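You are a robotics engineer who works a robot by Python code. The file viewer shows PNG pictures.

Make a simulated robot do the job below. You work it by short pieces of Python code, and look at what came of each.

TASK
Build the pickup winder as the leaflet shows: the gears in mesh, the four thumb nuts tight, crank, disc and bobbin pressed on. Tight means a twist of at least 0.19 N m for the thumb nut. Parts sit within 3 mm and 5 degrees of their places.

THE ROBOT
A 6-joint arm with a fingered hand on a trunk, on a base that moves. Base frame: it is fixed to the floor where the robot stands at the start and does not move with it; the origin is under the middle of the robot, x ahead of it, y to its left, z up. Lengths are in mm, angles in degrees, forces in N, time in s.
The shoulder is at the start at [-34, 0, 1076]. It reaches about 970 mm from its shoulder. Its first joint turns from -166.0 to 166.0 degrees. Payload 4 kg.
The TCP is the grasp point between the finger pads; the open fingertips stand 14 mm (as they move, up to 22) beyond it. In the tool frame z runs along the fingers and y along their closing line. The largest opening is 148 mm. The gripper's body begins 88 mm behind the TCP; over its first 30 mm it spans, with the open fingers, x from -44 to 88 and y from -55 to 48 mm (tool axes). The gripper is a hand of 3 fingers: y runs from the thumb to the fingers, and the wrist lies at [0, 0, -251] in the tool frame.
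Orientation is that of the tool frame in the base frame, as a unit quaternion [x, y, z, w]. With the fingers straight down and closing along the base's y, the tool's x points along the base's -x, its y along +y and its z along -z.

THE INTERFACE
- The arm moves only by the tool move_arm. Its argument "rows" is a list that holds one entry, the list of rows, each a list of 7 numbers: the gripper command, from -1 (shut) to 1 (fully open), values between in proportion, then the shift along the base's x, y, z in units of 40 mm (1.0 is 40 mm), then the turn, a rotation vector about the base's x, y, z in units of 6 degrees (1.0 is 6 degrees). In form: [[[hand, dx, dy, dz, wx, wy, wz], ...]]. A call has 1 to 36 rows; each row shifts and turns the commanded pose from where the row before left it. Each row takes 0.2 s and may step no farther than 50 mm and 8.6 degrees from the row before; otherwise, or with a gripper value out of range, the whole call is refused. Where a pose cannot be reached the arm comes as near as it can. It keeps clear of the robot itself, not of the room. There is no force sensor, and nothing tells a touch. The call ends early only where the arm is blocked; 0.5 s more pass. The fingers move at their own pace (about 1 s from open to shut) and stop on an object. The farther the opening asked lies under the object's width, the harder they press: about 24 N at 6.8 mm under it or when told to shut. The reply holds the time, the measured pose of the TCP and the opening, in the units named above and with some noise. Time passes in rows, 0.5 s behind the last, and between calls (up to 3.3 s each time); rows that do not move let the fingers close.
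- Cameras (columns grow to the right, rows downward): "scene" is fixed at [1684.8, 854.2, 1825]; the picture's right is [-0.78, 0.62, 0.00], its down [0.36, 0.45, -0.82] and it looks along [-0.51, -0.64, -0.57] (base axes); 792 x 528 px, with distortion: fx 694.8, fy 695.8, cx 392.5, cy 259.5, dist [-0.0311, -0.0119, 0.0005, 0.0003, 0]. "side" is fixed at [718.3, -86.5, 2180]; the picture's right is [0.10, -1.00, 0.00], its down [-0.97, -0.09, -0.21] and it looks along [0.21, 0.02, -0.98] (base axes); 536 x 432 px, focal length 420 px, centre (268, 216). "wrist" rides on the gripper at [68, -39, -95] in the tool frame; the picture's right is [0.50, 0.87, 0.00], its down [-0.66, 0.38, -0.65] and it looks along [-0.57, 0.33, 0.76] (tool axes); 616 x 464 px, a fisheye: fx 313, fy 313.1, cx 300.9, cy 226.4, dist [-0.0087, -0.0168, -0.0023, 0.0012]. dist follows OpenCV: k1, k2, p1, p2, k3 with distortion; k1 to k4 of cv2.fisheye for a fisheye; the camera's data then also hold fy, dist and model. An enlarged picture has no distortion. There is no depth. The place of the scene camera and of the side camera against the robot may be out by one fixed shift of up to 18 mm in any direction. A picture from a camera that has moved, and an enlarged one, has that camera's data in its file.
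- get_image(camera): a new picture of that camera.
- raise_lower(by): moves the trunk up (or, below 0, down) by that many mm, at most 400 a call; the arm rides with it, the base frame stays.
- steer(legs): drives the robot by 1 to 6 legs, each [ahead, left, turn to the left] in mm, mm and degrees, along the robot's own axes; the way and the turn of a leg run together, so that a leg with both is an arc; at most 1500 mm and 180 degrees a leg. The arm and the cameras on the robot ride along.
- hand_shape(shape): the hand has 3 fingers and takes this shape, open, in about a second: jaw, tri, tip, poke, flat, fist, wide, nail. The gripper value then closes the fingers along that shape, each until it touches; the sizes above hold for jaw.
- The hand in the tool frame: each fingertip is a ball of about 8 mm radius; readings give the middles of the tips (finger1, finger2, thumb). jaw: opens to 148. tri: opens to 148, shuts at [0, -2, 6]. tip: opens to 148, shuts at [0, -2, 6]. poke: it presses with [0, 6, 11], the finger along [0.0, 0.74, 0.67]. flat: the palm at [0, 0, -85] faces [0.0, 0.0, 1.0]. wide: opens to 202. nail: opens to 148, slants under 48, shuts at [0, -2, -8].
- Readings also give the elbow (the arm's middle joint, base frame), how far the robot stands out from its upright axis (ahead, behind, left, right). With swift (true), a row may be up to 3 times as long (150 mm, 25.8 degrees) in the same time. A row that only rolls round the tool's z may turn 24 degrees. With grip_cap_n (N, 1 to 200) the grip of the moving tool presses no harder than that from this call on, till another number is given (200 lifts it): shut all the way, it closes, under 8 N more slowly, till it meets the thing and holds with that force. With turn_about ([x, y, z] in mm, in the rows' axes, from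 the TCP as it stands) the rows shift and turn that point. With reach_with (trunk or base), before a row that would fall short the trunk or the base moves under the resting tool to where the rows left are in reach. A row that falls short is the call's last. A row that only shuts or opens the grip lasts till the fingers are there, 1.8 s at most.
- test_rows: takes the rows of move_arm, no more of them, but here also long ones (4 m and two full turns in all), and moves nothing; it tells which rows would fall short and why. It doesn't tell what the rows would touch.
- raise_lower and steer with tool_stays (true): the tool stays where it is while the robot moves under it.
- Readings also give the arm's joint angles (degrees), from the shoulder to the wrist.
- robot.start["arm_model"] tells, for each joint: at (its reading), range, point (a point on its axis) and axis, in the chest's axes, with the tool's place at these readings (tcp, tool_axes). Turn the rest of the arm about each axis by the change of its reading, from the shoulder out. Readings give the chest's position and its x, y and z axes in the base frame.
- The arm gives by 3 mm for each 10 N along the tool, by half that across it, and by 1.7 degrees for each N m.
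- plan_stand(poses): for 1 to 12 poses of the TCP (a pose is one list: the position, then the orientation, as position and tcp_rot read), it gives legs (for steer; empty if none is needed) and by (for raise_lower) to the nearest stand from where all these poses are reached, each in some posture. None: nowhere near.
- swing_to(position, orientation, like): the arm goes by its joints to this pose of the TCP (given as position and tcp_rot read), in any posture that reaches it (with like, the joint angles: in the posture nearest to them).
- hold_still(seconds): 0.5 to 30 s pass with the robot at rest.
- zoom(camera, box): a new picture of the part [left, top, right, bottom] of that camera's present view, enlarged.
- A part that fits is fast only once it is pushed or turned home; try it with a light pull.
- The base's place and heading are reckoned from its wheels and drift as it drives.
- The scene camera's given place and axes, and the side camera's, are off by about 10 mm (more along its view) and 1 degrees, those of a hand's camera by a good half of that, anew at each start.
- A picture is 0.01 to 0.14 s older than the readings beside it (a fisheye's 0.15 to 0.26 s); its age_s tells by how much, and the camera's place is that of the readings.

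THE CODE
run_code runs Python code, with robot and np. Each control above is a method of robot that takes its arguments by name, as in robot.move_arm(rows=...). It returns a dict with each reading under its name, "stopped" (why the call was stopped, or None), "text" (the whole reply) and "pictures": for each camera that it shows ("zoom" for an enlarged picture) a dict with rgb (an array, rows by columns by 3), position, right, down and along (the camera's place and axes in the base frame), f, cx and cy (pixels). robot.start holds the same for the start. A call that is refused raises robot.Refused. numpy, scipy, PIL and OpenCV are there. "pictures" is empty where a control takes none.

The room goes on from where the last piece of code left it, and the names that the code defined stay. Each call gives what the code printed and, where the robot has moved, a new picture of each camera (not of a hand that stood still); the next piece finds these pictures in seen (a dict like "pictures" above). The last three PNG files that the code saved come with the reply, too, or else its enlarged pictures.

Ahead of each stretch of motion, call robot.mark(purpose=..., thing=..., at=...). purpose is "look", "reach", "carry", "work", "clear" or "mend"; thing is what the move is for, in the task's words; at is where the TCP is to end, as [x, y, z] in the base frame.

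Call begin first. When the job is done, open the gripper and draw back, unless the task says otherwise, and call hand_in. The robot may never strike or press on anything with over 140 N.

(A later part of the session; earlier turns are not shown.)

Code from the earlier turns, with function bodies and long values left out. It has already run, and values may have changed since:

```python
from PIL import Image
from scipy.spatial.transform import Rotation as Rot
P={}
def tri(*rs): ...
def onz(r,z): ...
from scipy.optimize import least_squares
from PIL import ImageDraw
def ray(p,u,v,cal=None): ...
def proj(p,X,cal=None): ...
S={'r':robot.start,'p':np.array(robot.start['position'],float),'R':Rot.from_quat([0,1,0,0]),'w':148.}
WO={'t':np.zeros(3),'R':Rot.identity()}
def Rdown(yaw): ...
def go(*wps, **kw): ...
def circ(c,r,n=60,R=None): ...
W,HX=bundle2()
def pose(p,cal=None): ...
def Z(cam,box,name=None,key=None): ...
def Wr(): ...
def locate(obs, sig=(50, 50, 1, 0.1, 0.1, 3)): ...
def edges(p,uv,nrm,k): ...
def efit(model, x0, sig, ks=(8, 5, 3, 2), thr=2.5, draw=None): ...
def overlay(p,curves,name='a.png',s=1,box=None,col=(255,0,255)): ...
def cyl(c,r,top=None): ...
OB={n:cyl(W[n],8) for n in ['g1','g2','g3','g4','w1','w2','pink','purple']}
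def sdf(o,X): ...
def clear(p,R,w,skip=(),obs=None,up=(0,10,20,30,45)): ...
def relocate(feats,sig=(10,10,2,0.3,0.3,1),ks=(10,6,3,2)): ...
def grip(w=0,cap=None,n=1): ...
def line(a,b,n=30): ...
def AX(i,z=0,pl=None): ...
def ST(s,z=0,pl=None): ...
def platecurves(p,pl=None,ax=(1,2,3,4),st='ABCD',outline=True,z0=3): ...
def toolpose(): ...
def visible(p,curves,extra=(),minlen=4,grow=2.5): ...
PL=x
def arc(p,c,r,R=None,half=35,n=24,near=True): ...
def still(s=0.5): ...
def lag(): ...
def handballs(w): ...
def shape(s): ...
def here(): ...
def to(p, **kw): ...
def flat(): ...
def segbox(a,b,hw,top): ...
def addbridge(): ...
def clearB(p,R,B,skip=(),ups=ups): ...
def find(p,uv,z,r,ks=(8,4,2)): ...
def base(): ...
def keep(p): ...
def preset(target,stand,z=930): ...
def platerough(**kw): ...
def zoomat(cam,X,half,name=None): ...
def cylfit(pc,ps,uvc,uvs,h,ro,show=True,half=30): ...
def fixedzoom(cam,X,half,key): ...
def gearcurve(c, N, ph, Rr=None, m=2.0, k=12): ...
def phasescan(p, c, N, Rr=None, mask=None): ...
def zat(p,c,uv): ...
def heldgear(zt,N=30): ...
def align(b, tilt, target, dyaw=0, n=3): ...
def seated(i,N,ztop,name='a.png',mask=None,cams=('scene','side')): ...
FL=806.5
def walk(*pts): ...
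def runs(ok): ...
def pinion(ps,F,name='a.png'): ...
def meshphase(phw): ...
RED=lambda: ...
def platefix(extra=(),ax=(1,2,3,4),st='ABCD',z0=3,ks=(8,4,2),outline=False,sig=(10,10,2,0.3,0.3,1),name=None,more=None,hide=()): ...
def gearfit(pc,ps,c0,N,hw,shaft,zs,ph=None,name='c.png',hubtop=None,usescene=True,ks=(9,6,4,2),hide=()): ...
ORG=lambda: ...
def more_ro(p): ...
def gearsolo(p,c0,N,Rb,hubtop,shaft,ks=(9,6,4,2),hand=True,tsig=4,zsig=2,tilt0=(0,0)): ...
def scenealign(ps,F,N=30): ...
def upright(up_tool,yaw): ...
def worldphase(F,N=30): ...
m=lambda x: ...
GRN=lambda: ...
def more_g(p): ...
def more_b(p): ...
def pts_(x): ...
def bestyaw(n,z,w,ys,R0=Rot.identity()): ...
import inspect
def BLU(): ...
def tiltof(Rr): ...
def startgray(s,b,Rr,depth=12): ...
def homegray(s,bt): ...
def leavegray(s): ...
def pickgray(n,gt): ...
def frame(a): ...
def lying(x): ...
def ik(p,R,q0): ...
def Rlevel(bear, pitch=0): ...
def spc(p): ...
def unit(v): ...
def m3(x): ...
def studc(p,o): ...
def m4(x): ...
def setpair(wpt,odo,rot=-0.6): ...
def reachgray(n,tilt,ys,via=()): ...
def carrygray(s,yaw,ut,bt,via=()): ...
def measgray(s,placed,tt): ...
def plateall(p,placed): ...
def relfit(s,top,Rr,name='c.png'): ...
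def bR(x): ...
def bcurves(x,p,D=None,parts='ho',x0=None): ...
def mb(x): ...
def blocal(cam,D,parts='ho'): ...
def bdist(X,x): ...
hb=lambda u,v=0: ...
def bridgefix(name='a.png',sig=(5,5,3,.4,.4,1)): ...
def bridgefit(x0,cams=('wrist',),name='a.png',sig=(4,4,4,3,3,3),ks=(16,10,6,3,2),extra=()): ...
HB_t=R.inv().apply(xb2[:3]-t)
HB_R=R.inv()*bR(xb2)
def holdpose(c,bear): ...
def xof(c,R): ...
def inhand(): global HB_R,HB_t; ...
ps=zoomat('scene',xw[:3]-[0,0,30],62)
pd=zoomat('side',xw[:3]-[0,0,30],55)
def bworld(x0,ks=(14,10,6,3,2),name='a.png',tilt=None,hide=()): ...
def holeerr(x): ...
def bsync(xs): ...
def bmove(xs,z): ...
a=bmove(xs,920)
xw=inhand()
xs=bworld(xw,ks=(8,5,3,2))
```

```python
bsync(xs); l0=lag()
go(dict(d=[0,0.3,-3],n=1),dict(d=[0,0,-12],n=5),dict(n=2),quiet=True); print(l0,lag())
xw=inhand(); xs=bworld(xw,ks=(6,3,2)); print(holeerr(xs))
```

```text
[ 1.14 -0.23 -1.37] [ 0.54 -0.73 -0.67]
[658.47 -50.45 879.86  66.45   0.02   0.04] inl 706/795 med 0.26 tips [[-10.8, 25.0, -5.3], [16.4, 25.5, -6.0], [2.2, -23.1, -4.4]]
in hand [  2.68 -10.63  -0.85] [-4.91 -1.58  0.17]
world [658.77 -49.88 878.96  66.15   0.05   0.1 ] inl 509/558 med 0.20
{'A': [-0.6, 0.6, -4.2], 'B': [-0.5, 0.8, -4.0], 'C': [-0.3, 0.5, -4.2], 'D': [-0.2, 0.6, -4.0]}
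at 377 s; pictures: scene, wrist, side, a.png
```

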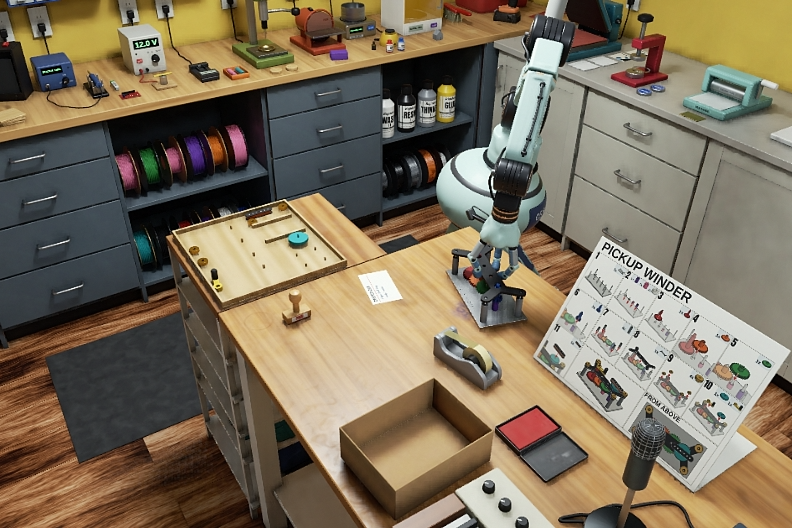

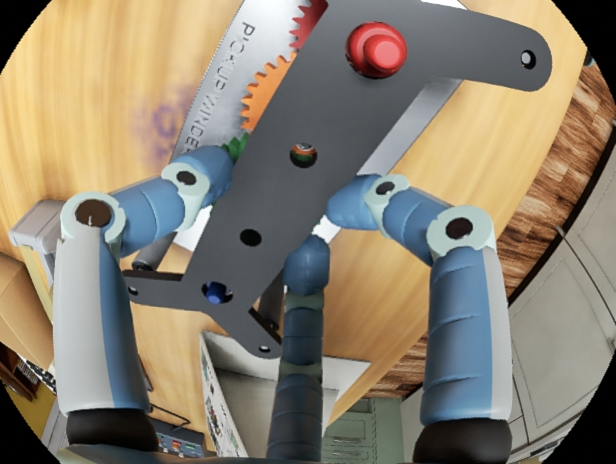

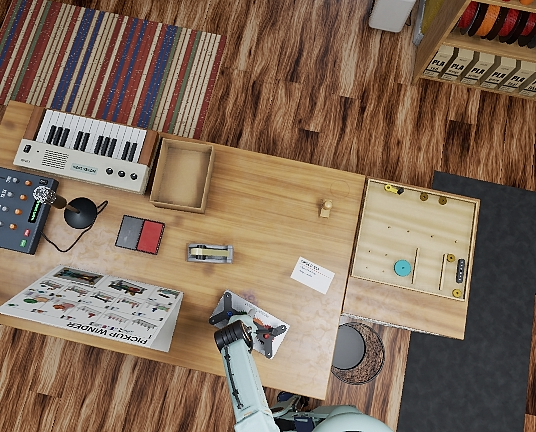

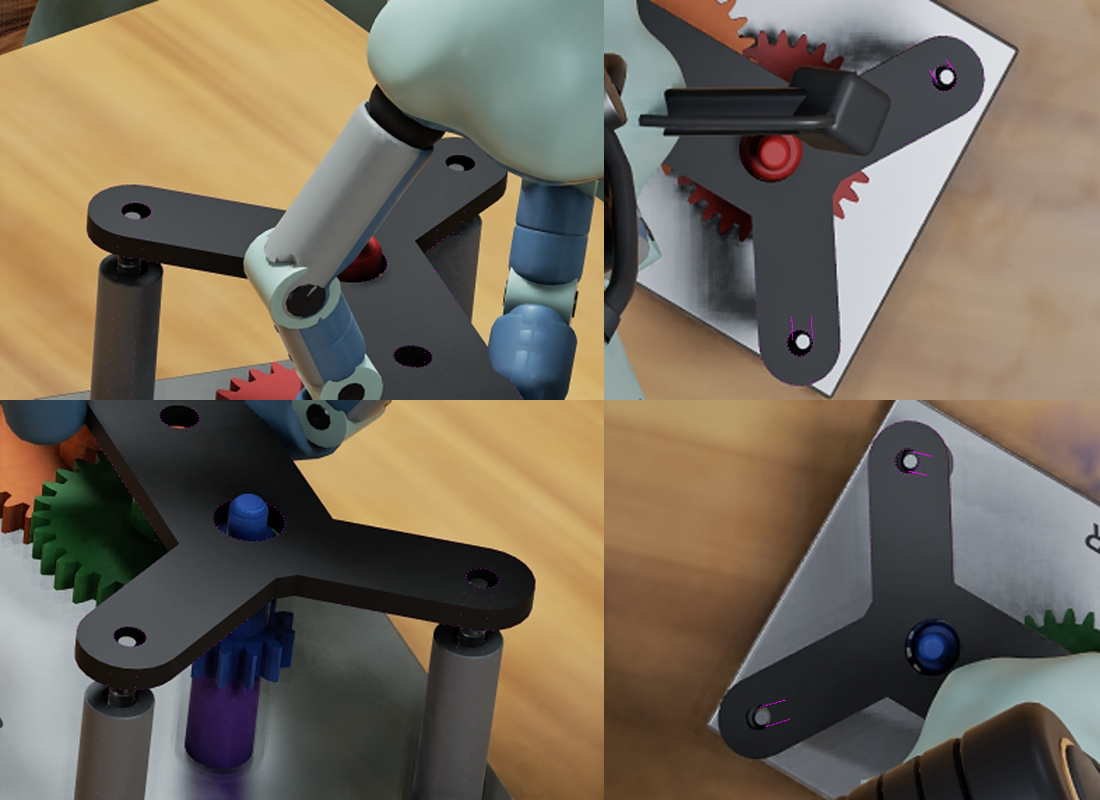

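```python
bsync(xs)
go(dict(d=[0.4,-0.6,-3],n=1),dict(d=[0,0,-8.4],n=4),dict(n=2),quiet=True); print(lag())
xw=inhand(); xs=bworld(xw,ks=(6,3,2),name=None); print(holeerr(xs), xs[2]-PL[3])
if xs[2]-PL[3]<57.6:
    bsync(xs); robot.mark(purpose='clear',thing='bridge',at=[660.,-60.,945.])
    grip(70); go(dict(d=[0,0,10],n=1),dict(d=[0,0,62],v=30))
    xs=bworld(xs,ks=(6,3,2)); print(holeerr(xs), xs[2]-PL[3])
```

```text
[ 0.63 -0.04  1.53]
[660.83 -51.15 868.23  66.16   0.56  -0.22] inl 586/782 med 0.27 tips [[-10.4, 26.9, -3.8], [16.8, 27.5, -4.6], [2.9, -21.1, -2.9]]
in hand [  3.27 -12.47   0.87] [-5.02 -1.98  0.49]
world [659.72 -50.48 868.98  66.14   0.64  -0.19] inl 455/555 med 0.23
{'A': [0.4, 0.1, -15.2], 'B': [0.4, 0.3, -15.1], 'C': [0.7, -0.0, -13.0], 'D': [0.8, 0.1, -12.9]} 57.13742842668228
t 379.5 pos [641.8, -29.8, 867.1] cmd [641.37 -30.26 866.77] rot err [ 0.01  0.7  -0.15] yaw 67.32 w 71.2 stopped None
  tips [[36.4, 21.2, 5.0], [-36.5, 21.9, 6.2], [-0.1, -44.4, 6.1]] q [74.9, 35.1, 0.0, 100.6, 6.4, 40.8, -124.2] base [211.0, -308.8, 112.7]
t 380.6 pos [639.8, -29.4, 939.4] cmd [641.37 -30.26 938.77] rot err [ 0.01  0.7  -0.15] yaw 67.32 w 70.8 stopped None
  tips [[37.1, 21.1, 5.6], [-36.5, 21.9, 6.2], [-0.8, -43.1, 6.5]] q [76.0, 28.3, 0.0, 98.4, 5.6, 49.8, -124.0] base [211.0, -308.8, 112.7]
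world [659.76 -50.5  869.01  66.17   0.63  -0.21] inl 568/702 med 0.22
{'A': [0.5, 0.1, -15.2], 'B': [0.5, 0.2, -15.1], 'C': [0.7, -0.0, -13.0], 'D': [0.8, 0.1, -12.9]} 57.165298636302055
at 381 s; pictures: scene, wrist, side, a.png
```

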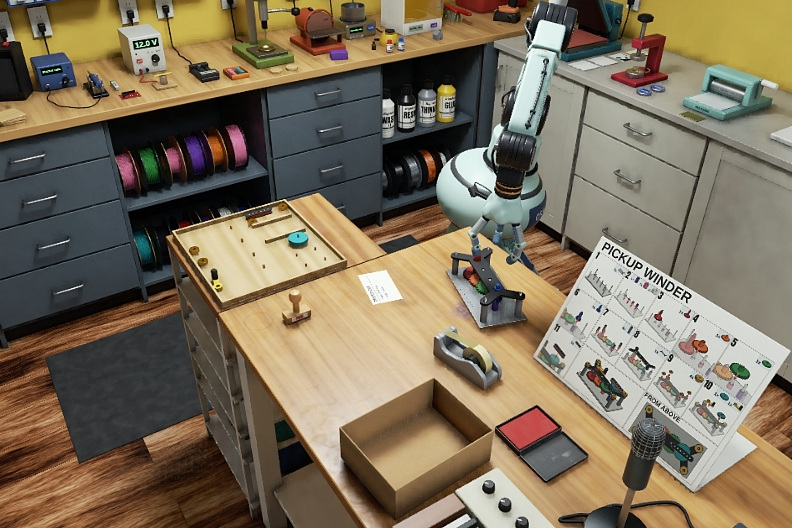

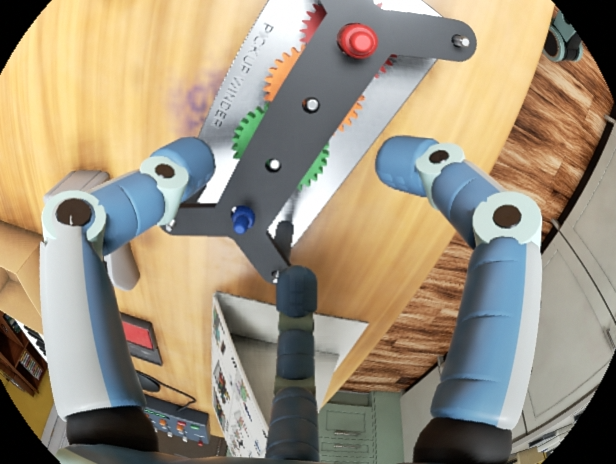

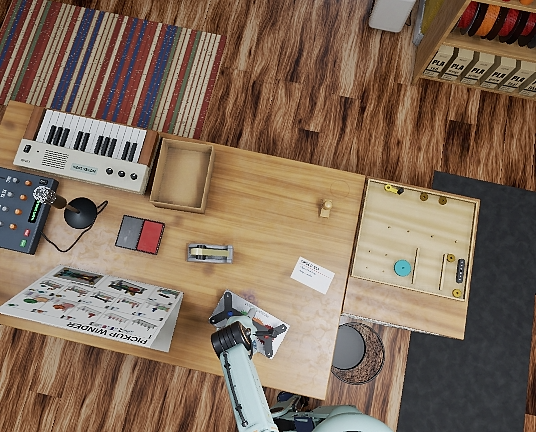

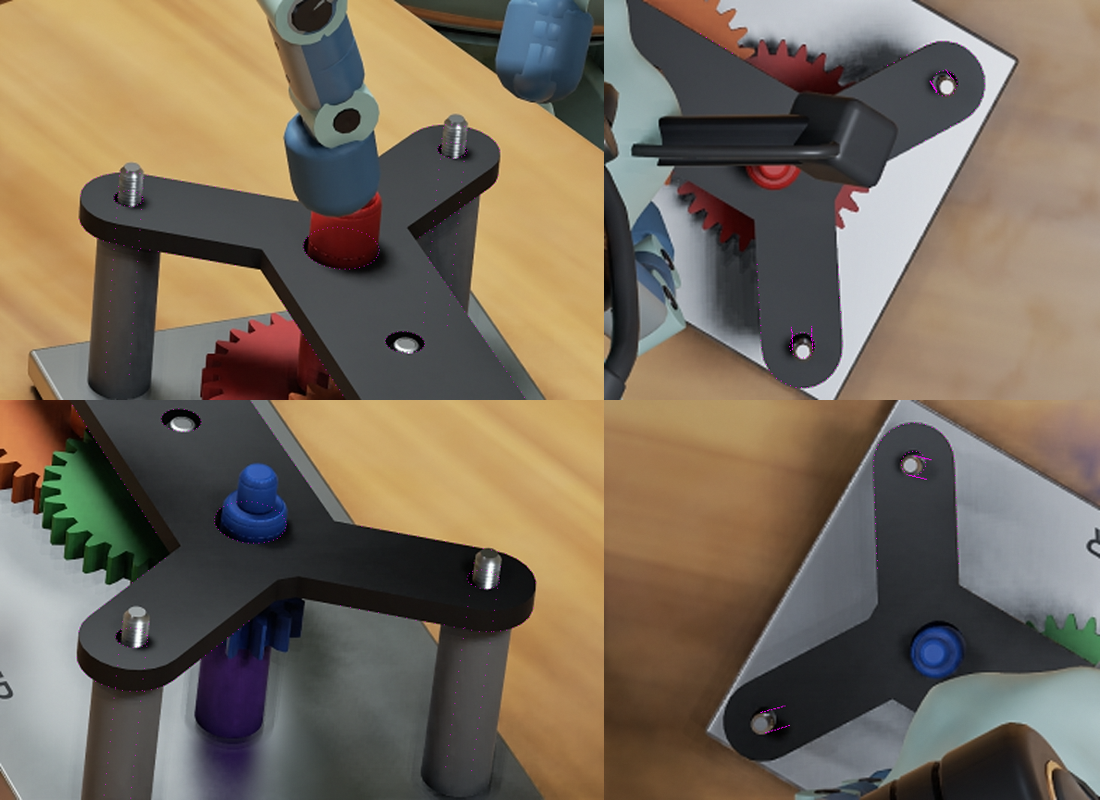

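```python
pa=zoomat('scene',ST('C',32),22); pb=zoomat('scene',ST('D',32),22); pc_=zoomat('scene',ST('A',32),22)
ims=[np.array(overlay(p,[circ(ST(s,0),8),circ(ST(s,50),8)]+bcurves(xs,p,parts='h'),None,col=(255,255,0)))[:,250:550] for p,s in((pa,'C'),(pb,'D'),(pc_,'A'))]
Image.fromarray(np.hstack(ims)).save('a.png')
zoomat('scene',AX(3,45),20,'b.png'); Z('wrist',[200,80,340,250],'c.png')
```

```text
at 381 s; pictures: a.png, b.png, c.png
```

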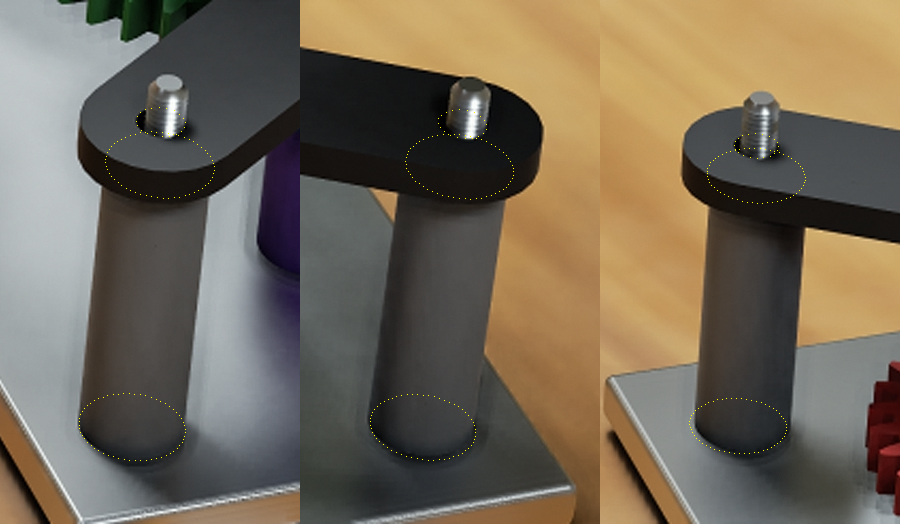

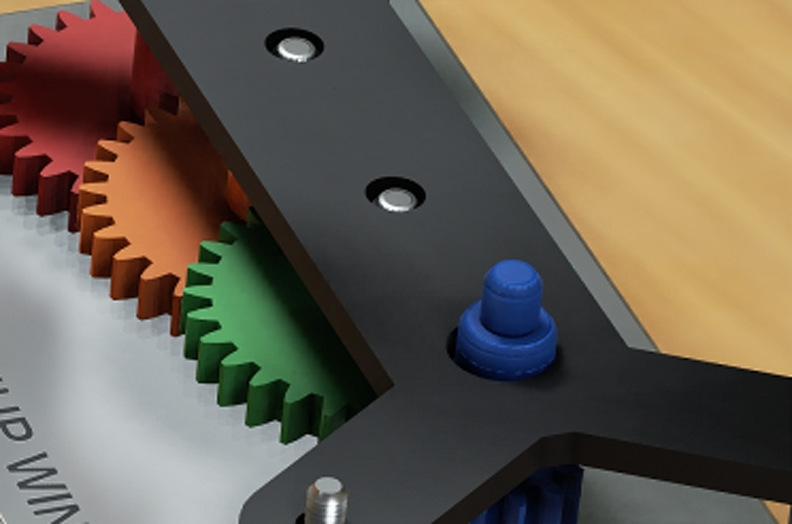

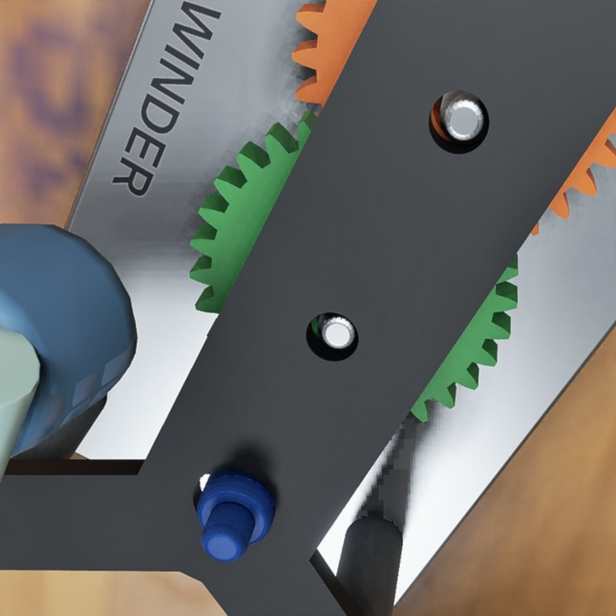

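```python
cB=AX(4,0); zc=869.7+15.6
robot.mark(purpose='work',thing='bridge',at=[float(cB[0]),float(cB[1]),zc-2])
Rp=Rdown(-22); off=Rp.apply([0,2,0])*[1,1,0]
go(dict(p=[672,-20,935],yaw=20,w=40),dict(p=[*(cB+off)[:2],zc+22],R=Rp,w=28),dict(d=[0,0,-12],n=2),dict(n=2),quiet=True)
def bridgeloc(x,sig=(5,5,3,.3,.3,.5),name=None,extra=()):
    pr=Wr(); pa=Z('wrist',[150,0,470,290]); occ=list(extra)+[[*AX(1,z),9] for z in(58,64,70,78)]+[[*AX(4,z),8] for z in(58,62,68)]+[[*ST(s,z),3.5] for s in 'ABCD' for z in(57,60,63)]
    feats=[(p,C) for p in(pr,pa) for C in visible(p,bcurves(x,p,parts='o')+bcurves(x,p,parts='h')[1:3],occ)]
    xx=relocate(feats,sig=sig,ks=(12,8,5,3,2))
    if name: overlay(pa,[C for p,C in feats if p is pa],name)
    flat(); return xx
bridgeloc(xs,name='a.png'); print(here()-cB-off,lag())
```

```text
reloc [ 0.94  3.6   0.91 -4.01 -0.57 -2.1 ] inl 214/344 med 0.50 | WO rot [-4.   -0.6  -2.86] tcp world [686.7   14.01 896.89] odom [677.5, 23.1, 895.6]
[ 1.23  4.62 85.05] [0.28 1.03 0.68]
at 384 s; pictures: scene, wrist, side, a.png
```

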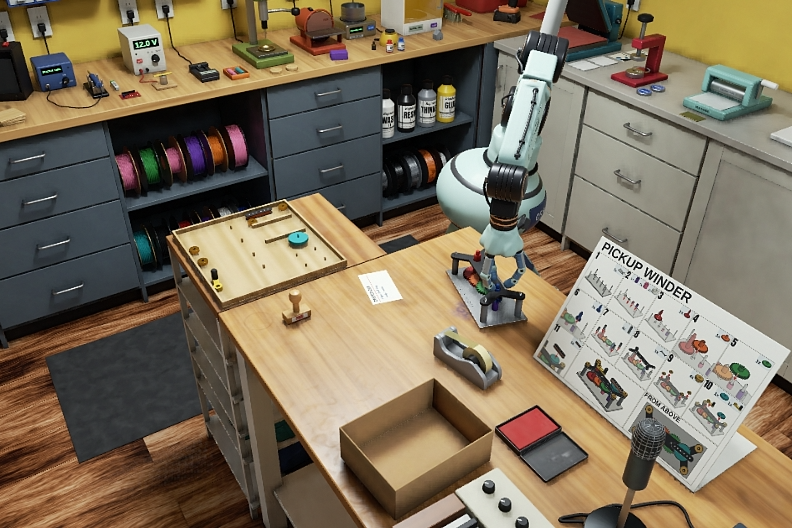

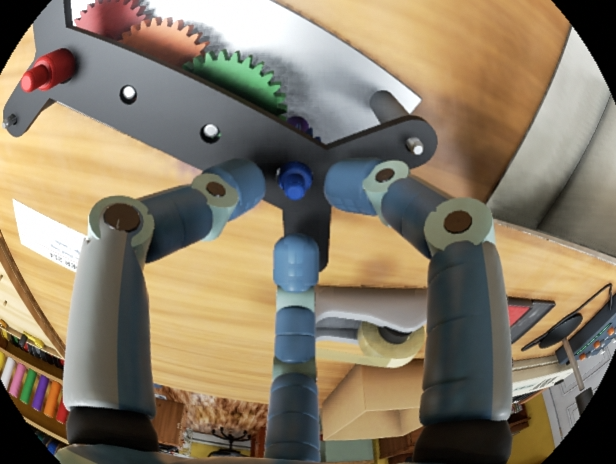

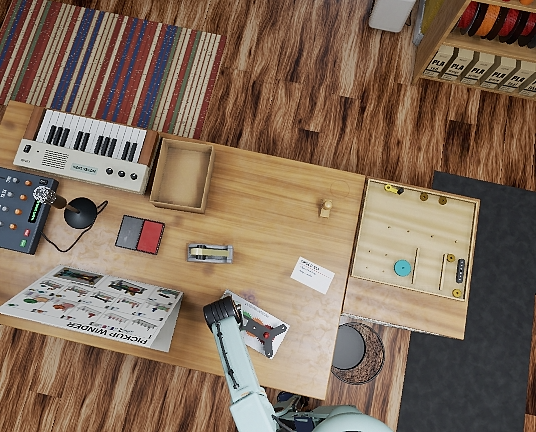

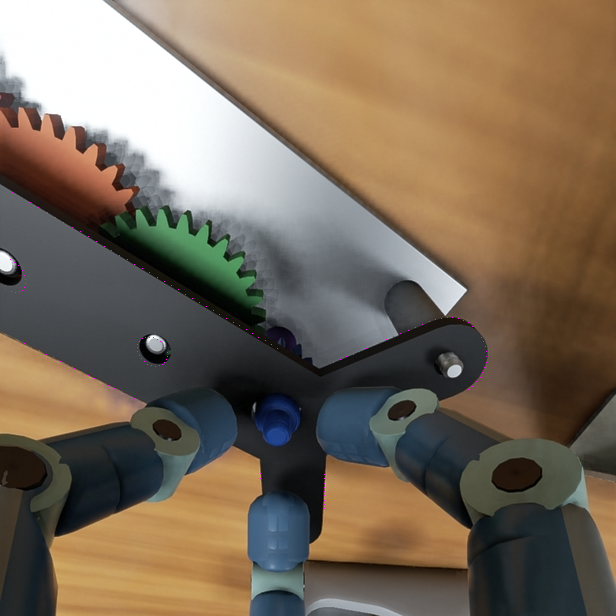

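```python
def efit(model,x0,sig,ks=(8,5,3,2),thr=2.5,draw=None):
    x=np.array(x0,float); x0=x.copy(); sig=np.array(sig,float)
    for k in ks:
        E=[]; f=max(0.5,k/4)
        for p,C in model(x):
            uv=proj(p,C); t=np.gradient(uv,axis=0); t/=np.linalg.norm(t,axis=1)[:,None]+1e-9; n=np.stack([t[:,1],-t[:,0]],1)
            e,g=edges(p,uv,n,k); E.append((e,n,np.clip(g/10,0,1)*(g>thr)))
        def res(x):
            r=np.concatenate([((proj(p,C)-e)*n).sum(1)*w for (p,C),(e,n,w) in zip(model(x),E)])
            return np.concatenate([np.sign(r)*f*np.sqrt(np.log1p((r/f)**2)),(x-x0)/sig])
        s=least_squares(res,x,x_scale=np.minimum(sig,1),max_nfev=40); x=s.x
    d=np.concatenate([np.abs(((proj(p,C)-e)*n).sum(1))[w>0] for (p,C),(e,n,w) in zip(model(x),E)])
    tot=sum(len(w) for _,_,w in E)
    return x,'inl %d/%d med %.2f'%((d<1).sum(),tot,np.median(d) if len(d) else -1)
setpair([685.76,10.41,895.98],S['r']['position'],-0.76)
pr=Wr(); Rb=bR(xs); hb=lambda u,v=0,z=0:xs[:3]+Rb.apply([u,v,z])
locate([(pr,AX(2,PL[9]),(129,93)),(pr,AX(3,PL[9]),(210,132)),(pr,ST('D',PL[10]),(417,149)),(pr,AX(1,81.8),(29,79))],sig=(10,10,2,.1,.1,.3))
bridgeloc(xs,sig=(3,3,2,.1,.1,.2),name='a.png'); print(here()-cB-off,lag())
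```

```text
corr [ 1.8   1.    1.92 -0.01  0.02 -0.01] res [[0.4, -1.1], [0.7, -2.0], [-0.4, 0.8], [-1.2, 3.1]]
reloc [ 0.1  -0.36 -0.74 -0.01  0.02 -0.03] inl 316/352 med 0.21 | WO rot [-0.02  0.04 -0.8 ] tcp world [687.66  11.05 897.16] odom [677.5, 23.1, 895.6]
[ 2.19  1.66 85.32] [0.28 1.03 0.68]
at 384 s; pictures: a.png
```

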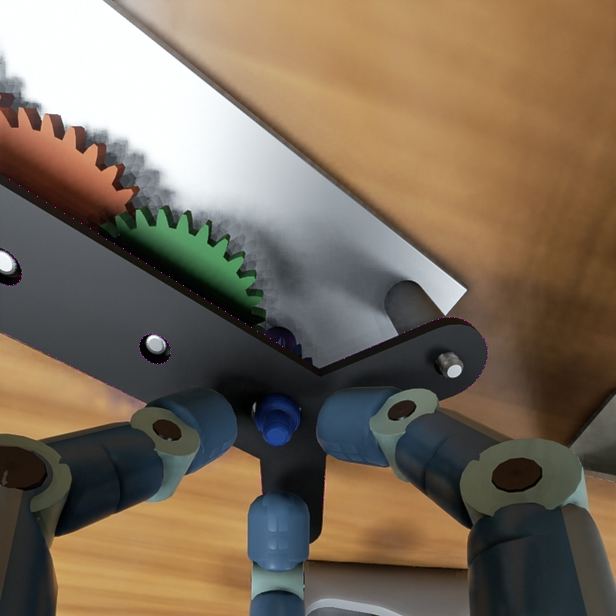

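```python
t=here(); go(dict(d=[-0.5,-1.6,zc+2.5-t[2]],n=2),dict(d=[0,0,-4.5],n=2),dict(n=1),quiet=True); print(here()[2]-zc,lag(),S['r']['fingertips'])
go(dict(d=[-3,0,-1],n=3),dict(n=2),quiet=True); print(here()[2]-zc,lag(),S['r']['fingertips'])
xs2=bworld(xs,ks=(8,5,3,2)); print(holeerr(xs2), xs2[2]-PL[3])
```

```text
-0.9392630577254977 [ 0.85 -0.36  1.74] [[18.7, 10.6, 5.9], [-18.9, 11.4, 4.6], [-0.1, -22.1, 6.0]]
-2.239263057725452 [ 1.35 -0.92  1.44] [[14.6, 9.8, 3.6], [-14.7, 8.7, 3.8], [-0.7, -18.5, 4.8]]
world [658.54 -49.95 867.79  66.3    0.05   0.03] inl 455/562 med 0.25
{'A': [-0.5, 0.6, -15.3], 'B': [-0.6, 0.5, -15.3], 'C': [-0.7, 0.6, -15.2], 'D': [-0.7, 0.6, -15.1]} 55.94556525380142
at 387 s; pictures: scene, wrist, side, a.png
```

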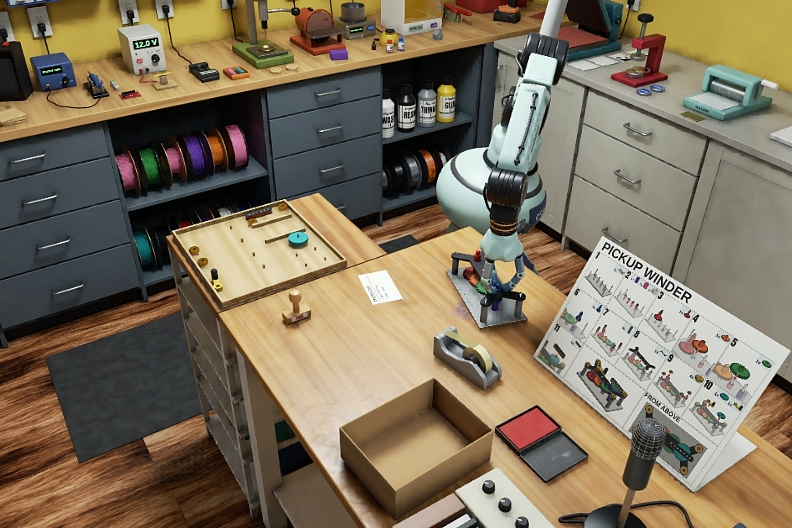

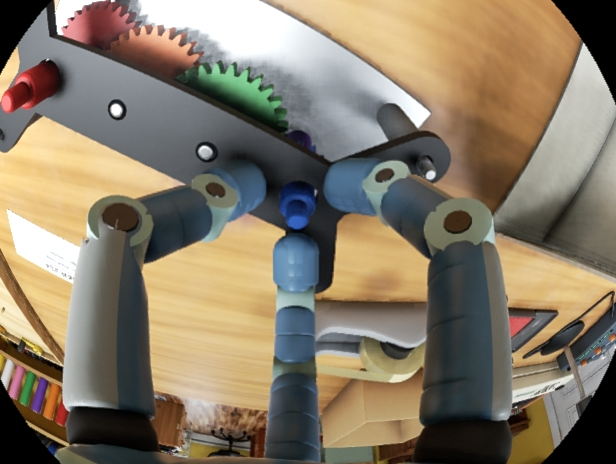

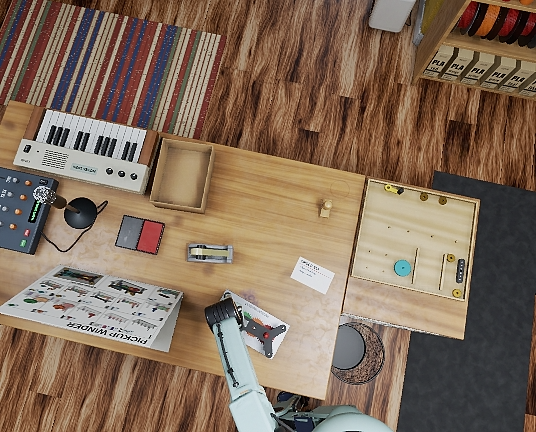

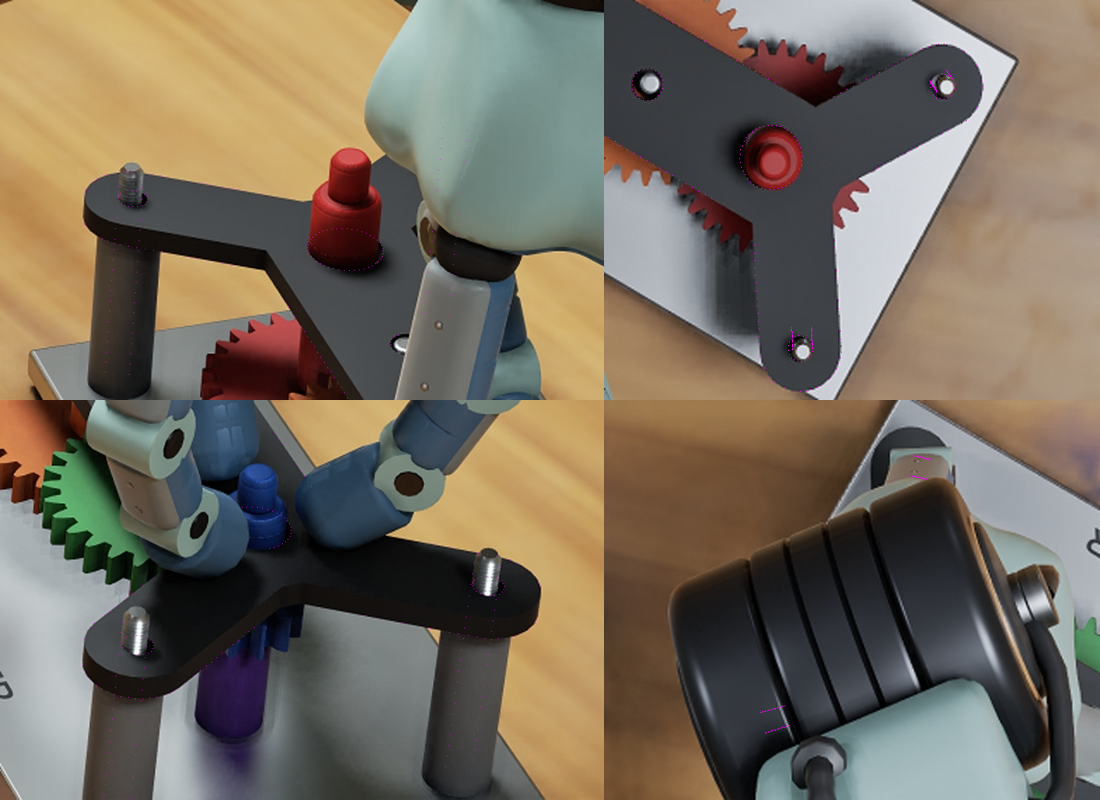

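```python
robot.mark(purpose='clear',thing='bridge',at=[700.,-20.,935.])
go(dict(d=[1,0,6],n=1),dict(d=[0,0,40],v=25),quiet=True); BXF=xs2.copy(); print(here(),S['r']['fingertips'])
ims=[]
for n in('n1','n2','n3','n4'):
    P['sd_'+n]=zoomat('side',W[n],14); P['sc_'+n]=zoomat('scene',W[n],14)
    ims.append(np.vstack([np.array(Image.fromarray(P['sd_'+n]['rgb']).resize((372,300))),np.array(Image.fromarray(P['sc_'+n]['rgb']).resize((372,248)))]))
Image.fromarray(np.hstack(ims)).save('a.png')
P['sd_right']=Z('side',[425,240,485,305],'b.png')
print({k:OB[k] for k in('wL','wF','wR','wN','d1','d2')})
```

```text
[685.8    6.78 927.76] [[19.3, 11.1, 6.0], [-19.5, 11.1, 5.6], [-0.2, -22.0, 5.3]]
{'wL': ('box', array([1009.59, -386.06]), array([ 0.99, -0.11]), np.float64(169.15790718404273), 2.7, 819.1999999999999), 'wF': ('box', array([1153.79, -588.85]), array([-0.11, -0.99]), np.float64(187.72669101295858), 2.7, 819.1999999999999), 'wR': ('box', array([ 967.37, -753.17]), array([-0.99,  0.12]), np.float64(169.10087615498134), 2.7, 819.1999999999999), 'wN': ('box', array([ 823.17, -550.37]), array([0.11, 0.99]), np.float64(187.20495523481065), 2.7, 819.1999999999999), 'd1': ('box', array([ 897.6 , -573.18]), array([ 0.99, -0.11]), np.float64(59.602557228033554), 5.2, 819.1999999999999), 'd2': ('box', array([ 886.73, -661.64]), array([ 0.99, -0.1 ]), np.float64(59.404300147583285), 5.2, 819.1999999999999)}
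at 388 s; pictures: scene, wrist, side, a.png, b.png
```

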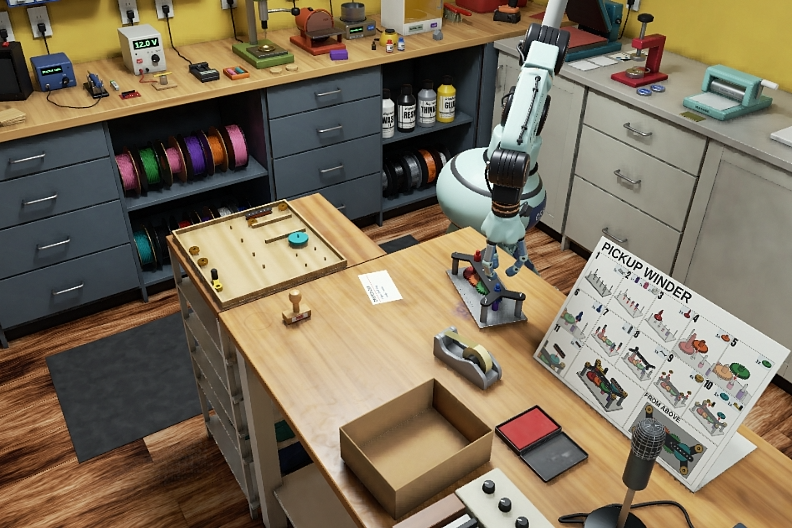

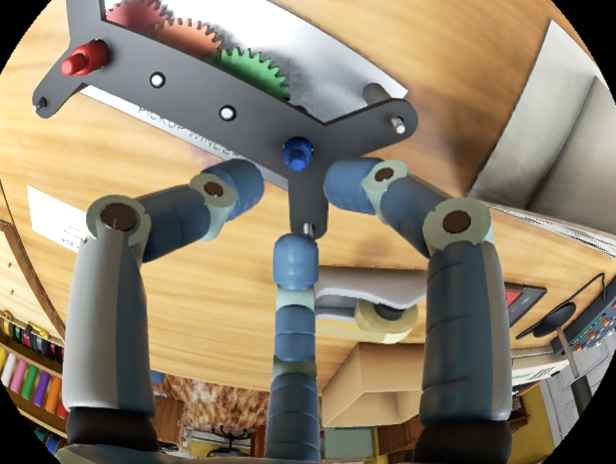

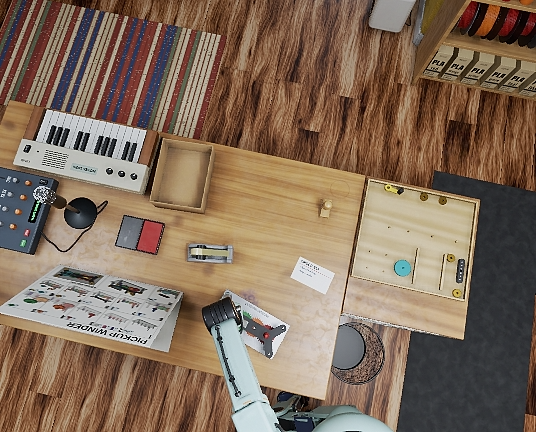

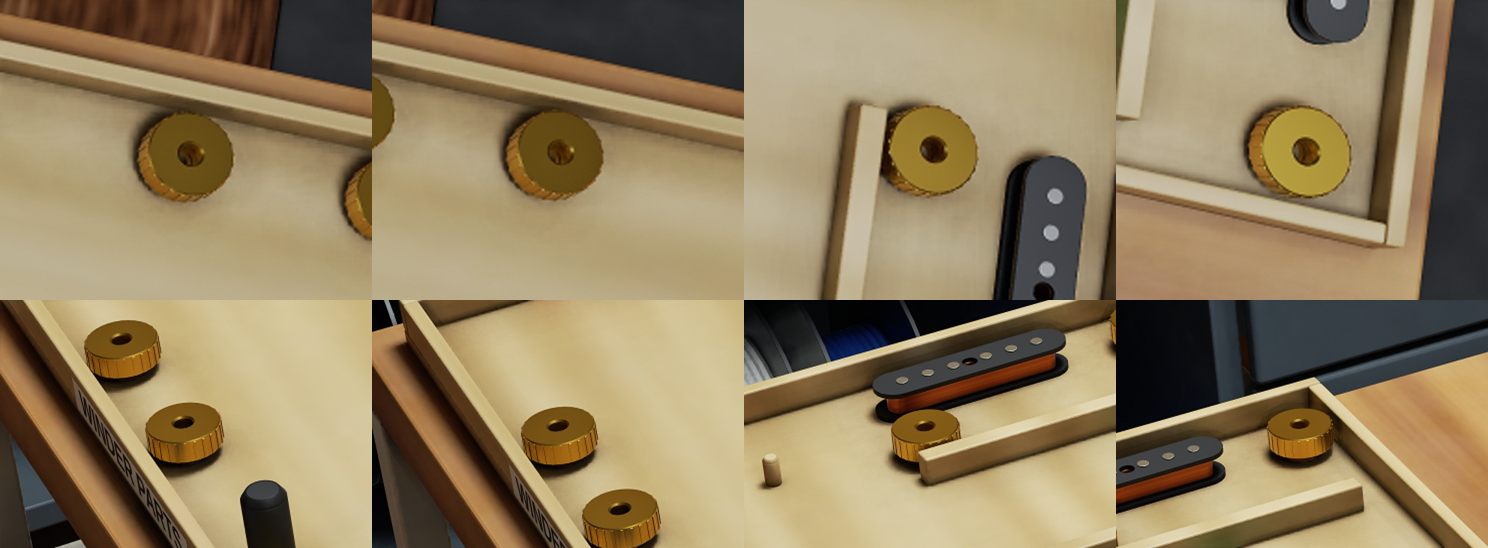

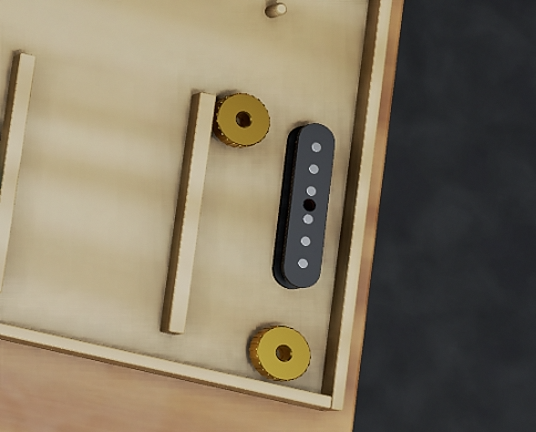

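```python
NUT={}
def nutcurves(p,c,r=14,h=9,Rr=None,bore=True):
    up=np.array([0,0,1.]) if Rr is None else Rr.apply([0,0,1])
    return [circ(c-0.3*up,r-.2,70,Rr),arc(p,c-h*up,r,Rr,65,30)]+([circ(c,3.9,24,Rr)] if bore else [])
for n in('n1','n2','n3','n4'):
    pp=[P['sd_'+n],P['sc_'+n]]
    def m(x): return [(p,C) for p in pp for C in [circ(x[:3],x[3],70),circ(x[:3],x[5],24),arc(p,x[:3]-[0,0,x[4]],x[3],None,60,30)]]
    x,q=efit(m,[*W[n],13.8,9,3.9],[2,2,2,1,2,1],ks=(10,6,3,2)); print(n,x.round(2),q); NUT[n]=x
    if n in('n1','n4'): Image.fromarray(np.hstack([np.array(overlay(p,[C for q_,C in m(x) if q_ is p],None))[:432] for p in pp])).save('a.png' if n=='n1' else 'b.png')
pw=P['wrb_nuts']
def edgefit(p0,p1,pics,z=818.8):
    p0=np.array([*p0,z]);p1=np.array([*p1,z]); e=unit(p1-p0); nn=np.array([-e[1],e[0],0])
    def m(x): return [(p,line(p0+nn*(x[0]+s*x[3])+[0,0,x[2]],p1+nn*(x[1]+s*x[3])+[0,0,x[2]],40)) for p in pics for s in(-1,1)]
    x,q=efit(m,[0,0,0,2.9],[2,2,1,1],ks=(10,6,3,2)); print('edge',x.round(2),q); return p0+nn*x[0]+[0,0,x[2]],p1+nn*x[1]+[0,0,x[2]],x[3],m(x)
def wpts(k,s0,s1): o=OB[k]; return o[1]+o[2]*s0,o[1]+o[2]*s1
E={}
for k,s0,s1,n in(('wF',-20,95,None),('wN',-175,-120,None),('wR',20,160,None),('d2',-50,55,None)):
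    a,b_=wpts(k,s0,s1); mid=np.array([*(a+b_)/2,818.8]); pics=[zoomat('side',mid,24),zoomat('scene',mid,28)]
    E[k]=edgefit(a,b_,pics)
    for nn_ in NUT:
        e=unit(E[k][1]-E[k][0]); d=abs(np.cross(e,NUT[nn_][:3]-E[k][0])[2])-E[k][2]
        if d<40: print(k,nn_,'centre to wall face %.1f'%d)
```

```text
n1 [1133.24 -594.01  818.76   12.98    8.29    4.08] inl 195/248 med 0.39
n2 [1126.44 -657.48  818.75   13.      8.24    4.06] inl 193/248 med 0.38
n3 [ 935.04 -687.07  818.96   13.05    8.29    4.04] inl 147/248 med 0.43
n4 [ 823.14 -707.76  819.09   13.07    8.21    4.07] inl 176/248 med 0.30
edge [0.14 0.05 0.89 2.77] inl 160/160 med 0.18
wF n1 centre to wall face 17.2
wF n2 centre to wall face 16.6
edge [0.6  0.55 0.72 2.83] inl 160/160 med 0.21
wN n4 centre to wall face 15.7
edge [-0.8  -0.46  1.4   2.83] inl 116/160 med 0.32
wR n4 centre to wall face 24.9
edge [-0.54 -1.76 -0.56  3.79] inl 126/160 med 0.37
d2 n2 centre to wall face 29.0
d2 n3 centre to wall face 14.8
at 388 s; pictures: a.png, b.png
```

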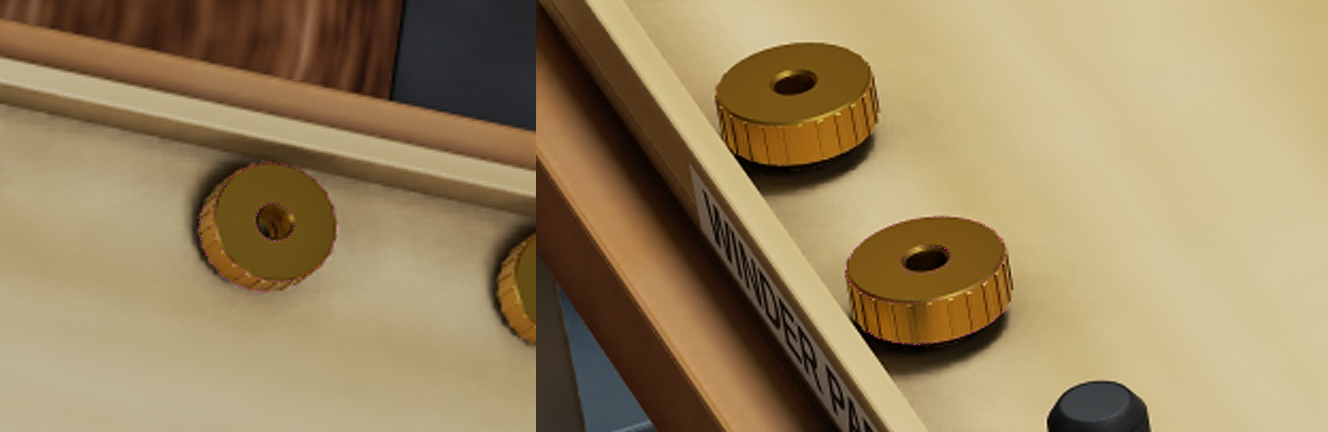

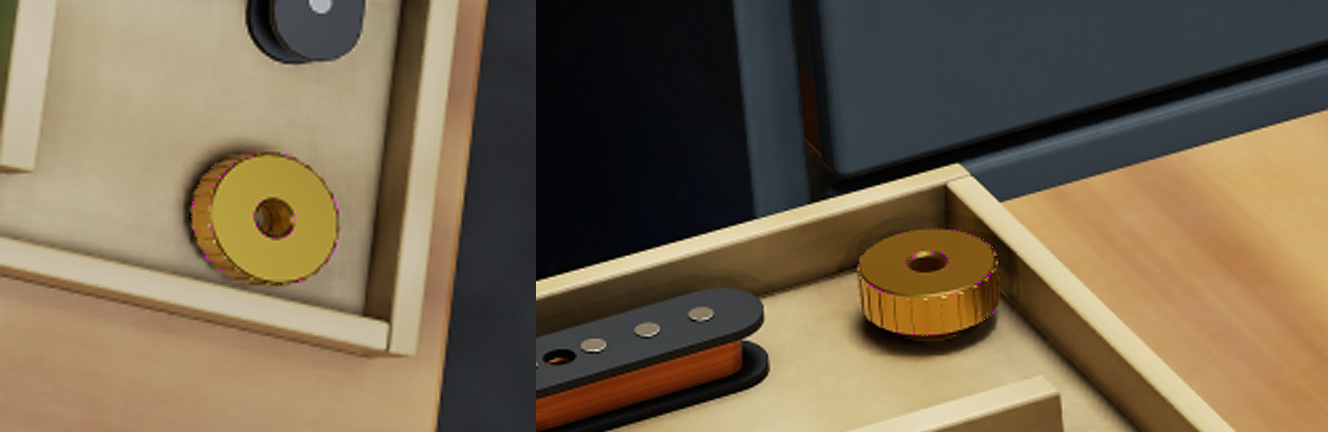

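```python
def stadium(c,bear,hl,r,n=24,Rr=None):
    R=Rot.from_euler('z',bear,degrees=True); R=R if Rr is None else Rr*R; t=np.radians(np.linspace(-90,90,n)); out=[]
    for s in(1,-1):
        out.append(c+R.apply(np.stack([s*(hl+r*np.cos(t)),s*r*np.sin(t),0*t],1))); out.append(c+R.apply(line(np.array([-hl,s*r,0.]),np.array([hl,s*r,0.]),30)))
    return out
pp=[zoomat('side',W['bob'],20),zoomat('scene',W['bob'],22)]
X0,_=tri(ray(P['sd_right'],309,205),ray(P['sc_n3'],(969-744)*792/372,(361-300)*524/248)); print(X0)
a_=onz(ray(P['sd_right'],316,147),X0[2])-onz(ray(P['sd_right'],303,264),X0[2]); br=np.degrees(np.arctan2(a_[1],a_[0])); print(br,np.linalg.norm(a_))
def m(x):
    e=np.array([np.cos(np.radians(x[3])),np.sin(np.radians(x[3])),0]); return [(p,C) for p in pp for C in stadium(x[:3],x[3],x[4],x[5])+[circ(x[:3],x[6],20)]+[circ(x[:3]+e*k*x[7],x[8],16) for k in(-2.5,-1.5,1.5,2.5)]]
x,q=efit(m,[*X0,br,30,10,3,np.linalg.norm(a_)/5,2.4],[2,2,2,3,4,2,1,1,1],ks=(12,8,5,3,2)); print(x.round(2),q); BOB=x.copy()
Image.fromarray(np.hstack([np.array(overlay(p,[C for q_,C in m(x) if q_ is p],None))[:432] for p in pp])).save('a.png')
e=np.array([np.cos(np.radians(x[3])),np.sin(np.radians(x[3])),0]); W['bob']=x[:3].copy()
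OB['bob']=segbox(x[:3]-e*x[4],x[:3]+e*x[4],x[5],x[2]); OB['bobA']=cyl(x[:3]-e*x[4],x[5]); OB['bobB']=cyl(x[:3]+e*x[4],x[5])
for k in('wF','wN','wR','d2'):
    o=OB[k]; nn=np.array([-o[2][1],o[2][0]]); mid=(E[k][0]+E[k][1])[:2]/2; e2_=unit((E[k][1]-E[k][0])[:2]); c=mid+e2_*np.dot(o[1]-mid,e2_); OB[k]=('box',c,e2_,o[3],max(E[k][2],3.),819.6)
for n in NUT: W[n]=NUT[n][:3].copy(); W[n][2]=818.9; OB[n]=cyl(W[n],13.3)
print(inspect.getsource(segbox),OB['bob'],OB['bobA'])
NZ=FL+9.9+5.7
for n in('n4','n3','n1','n2'):
    best=[]
    for dx in range(-24,25,3):
        for dy in range(-24,25,3):
            p=np.array([W[n][0]+dx,W[n][1]+dy,NZ])
            if np.hypot(dx,dy)>25 or min(sdf(o,np.array([*p[:2],812.])) for k,o in OB.items() if k!=n)<14.5: continue
            c,y=max((clear(p,Rdown(y),33,skip=[n],up=(0,5))[0],y) for y in range(0,120,8))
            if c>=2.5: best.append((round(float(np.hypot(dx,dy)),1),dx,dy,y,float(c)))
    print(n,sorted(best)[:5])
```

```text
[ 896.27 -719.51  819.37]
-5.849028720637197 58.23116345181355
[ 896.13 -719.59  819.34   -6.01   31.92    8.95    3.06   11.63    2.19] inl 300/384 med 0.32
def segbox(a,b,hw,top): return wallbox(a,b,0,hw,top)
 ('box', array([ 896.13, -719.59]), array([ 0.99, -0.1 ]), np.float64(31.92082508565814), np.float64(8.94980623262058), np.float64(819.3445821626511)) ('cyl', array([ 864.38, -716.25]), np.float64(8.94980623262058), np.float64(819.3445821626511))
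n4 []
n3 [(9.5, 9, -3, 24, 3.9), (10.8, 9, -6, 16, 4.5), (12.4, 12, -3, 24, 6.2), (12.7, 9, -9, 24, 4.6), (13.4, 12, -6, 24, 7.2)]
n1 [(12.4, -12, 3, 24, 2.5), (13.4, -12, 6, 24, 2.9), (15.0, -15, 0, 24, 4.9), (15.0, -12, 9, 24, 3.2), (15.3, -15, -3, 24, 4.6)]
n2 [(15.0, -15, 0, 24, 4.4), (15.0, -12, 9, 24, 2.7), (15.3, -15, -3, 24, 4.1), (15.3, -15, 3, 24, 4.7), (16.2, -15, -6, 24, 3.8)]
at 388 s; pictures: a.png
```

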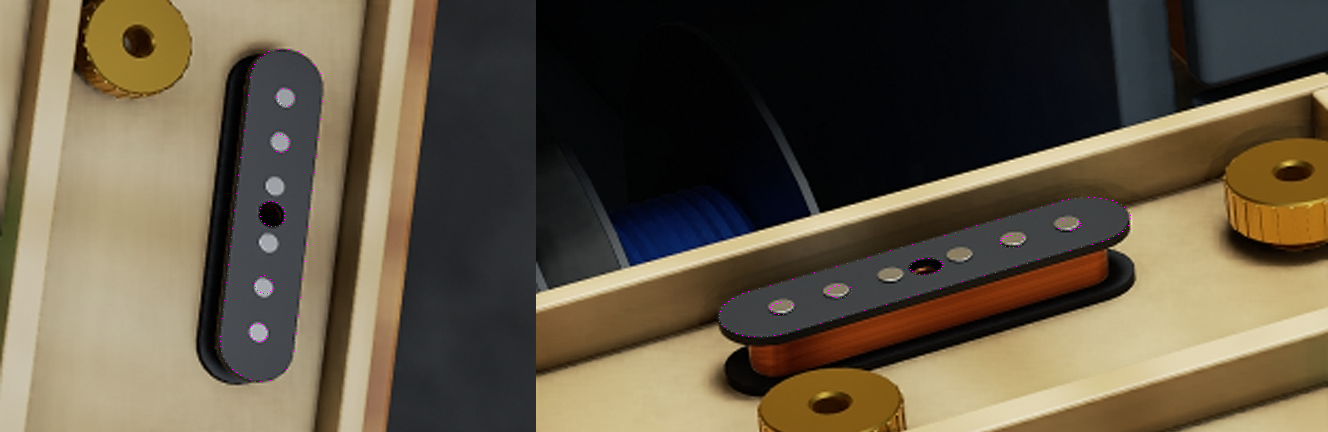

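```python
n='n4'; best=[]
for dx in range(8,40,2):
    for dy in range(2,32,2):
        p=np.array([W[n][0]+dx,W[n][1]+dy,NZ])
        if min(sdf(o,np.array([*p[:2],812.])) for k,o in OB.items() if k!=n)<14.5: continue
        c,y=max((clear(p,Rdown(y),32,skip=[n],up=(0,5)),y) for y in range(0,120,4))
        best.append((float(c[0]),round(float(np.hypot(dx,dy)),1),dx,dy,y,c[1]))
print(sorted(best)[::-1][:12]); print(OB['d2'])
c,h=base(); print(c,h)
for dx,dy in((0,0),(20,16)):
    print(ik(np.array([W[n][0]+dx,W[n][1]+dy,830]),Rdown(-30),[130,70,0,40,5,60,-80]))
```

```text
[(-0.4, 32.2, 28, 16, 108, 'bobA'), (-0.4, 31.6, 26, 18, 112, 'bobA'), (-0.4, 30.5, 26, 16, 108, 'wR'), (-0.5, 27.2, 22, 16, 104, 'wR'), (-0.6, 30.0, 24, 18, 108, 'd2'), (-0.6, 28.8, 24, 16, 108, 'wR'), (-1.1, 32.8, 26, 20, 112, 'd2'), (-1.2, 25.6, 20, 16, 100, 'd2'), (-1.3, 33.1, 30, 14, 104, 'wR'), (-1.3, 29.5, 26, 14, 100, 'd2'), (-1.5, 31.3, 28, 14, 104, 'wR'), (-1.5, 31.2, 24, 20, 112, 'wN')]
('box', array([ 886.6 , -662.75]), array([ 0.99, -0.11]), np.float64(59.404300147583285), np.float64(3.786104767503708), 819.6)
[ 216.54 -314.27] 111.89537836006342
(array([142.81,  76.81,   0.  ,  43.14,   6.26,  67.84, -93.62]), np.float64(1.144940142694395e-09))
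(array([140.85,  79.5 ,   0.  ,  37.11,   6.41,  70.97, -91.4 ]), np.float64(8.92100615601521e-10))
at 388 s; pictures: none, as the robot has not moved
```

```python
t,R=toolpose(); tips=np.array(S['r']['fingertips']); print(tips)
pf=zoomat('scene',t+R.apply([-28,16,-5]),17)
o,_=pose(pf); e=R.apply([np.cos(np.radians(150)),np.sin(np.radians(150)),0]); zt=R.apply([0,0,1]); nn=np.cross(e,zt)
def toplane(u,v):
    o,d=ray(pf,u,v); X=o+d*np.dot(t-o,nn)/np.dot(d,nn); return np.dot(X-t,e),np.dot(X-t,zt)
im=Image.fromarray(pf['rgb']); d=ImageDraw.Draw(im); f=pf['f']/np.linalg.norm(t-o)
B=handballs(28)
for b_ in B:
    if b_[0]<-5:
        u,v=proj(pf,t+R.apply(b_[:3])); r=b_[3]*f
        if b_[2]>-20: d.ellipse([u-r,v-r,u+r,v+r],outline=(255,0,255))
im.save('a.png'); Image.fromarray(pf['rgb']).save('b.png'); print(f,np.degrees(np.arcsin(np.dot(unit(o-t),e))),np.degrees(np.arcsin(unit(o-t)[2])))
```

```text
[[ 19.3  11.1   6. ]
 [-19.5  11.1   5.6]
 [ -0.2 -22.    5.3]]
6.659341698240171 44.56415873871822 34.29546705250522
at 388 s; pictures: a.png, b.png
```

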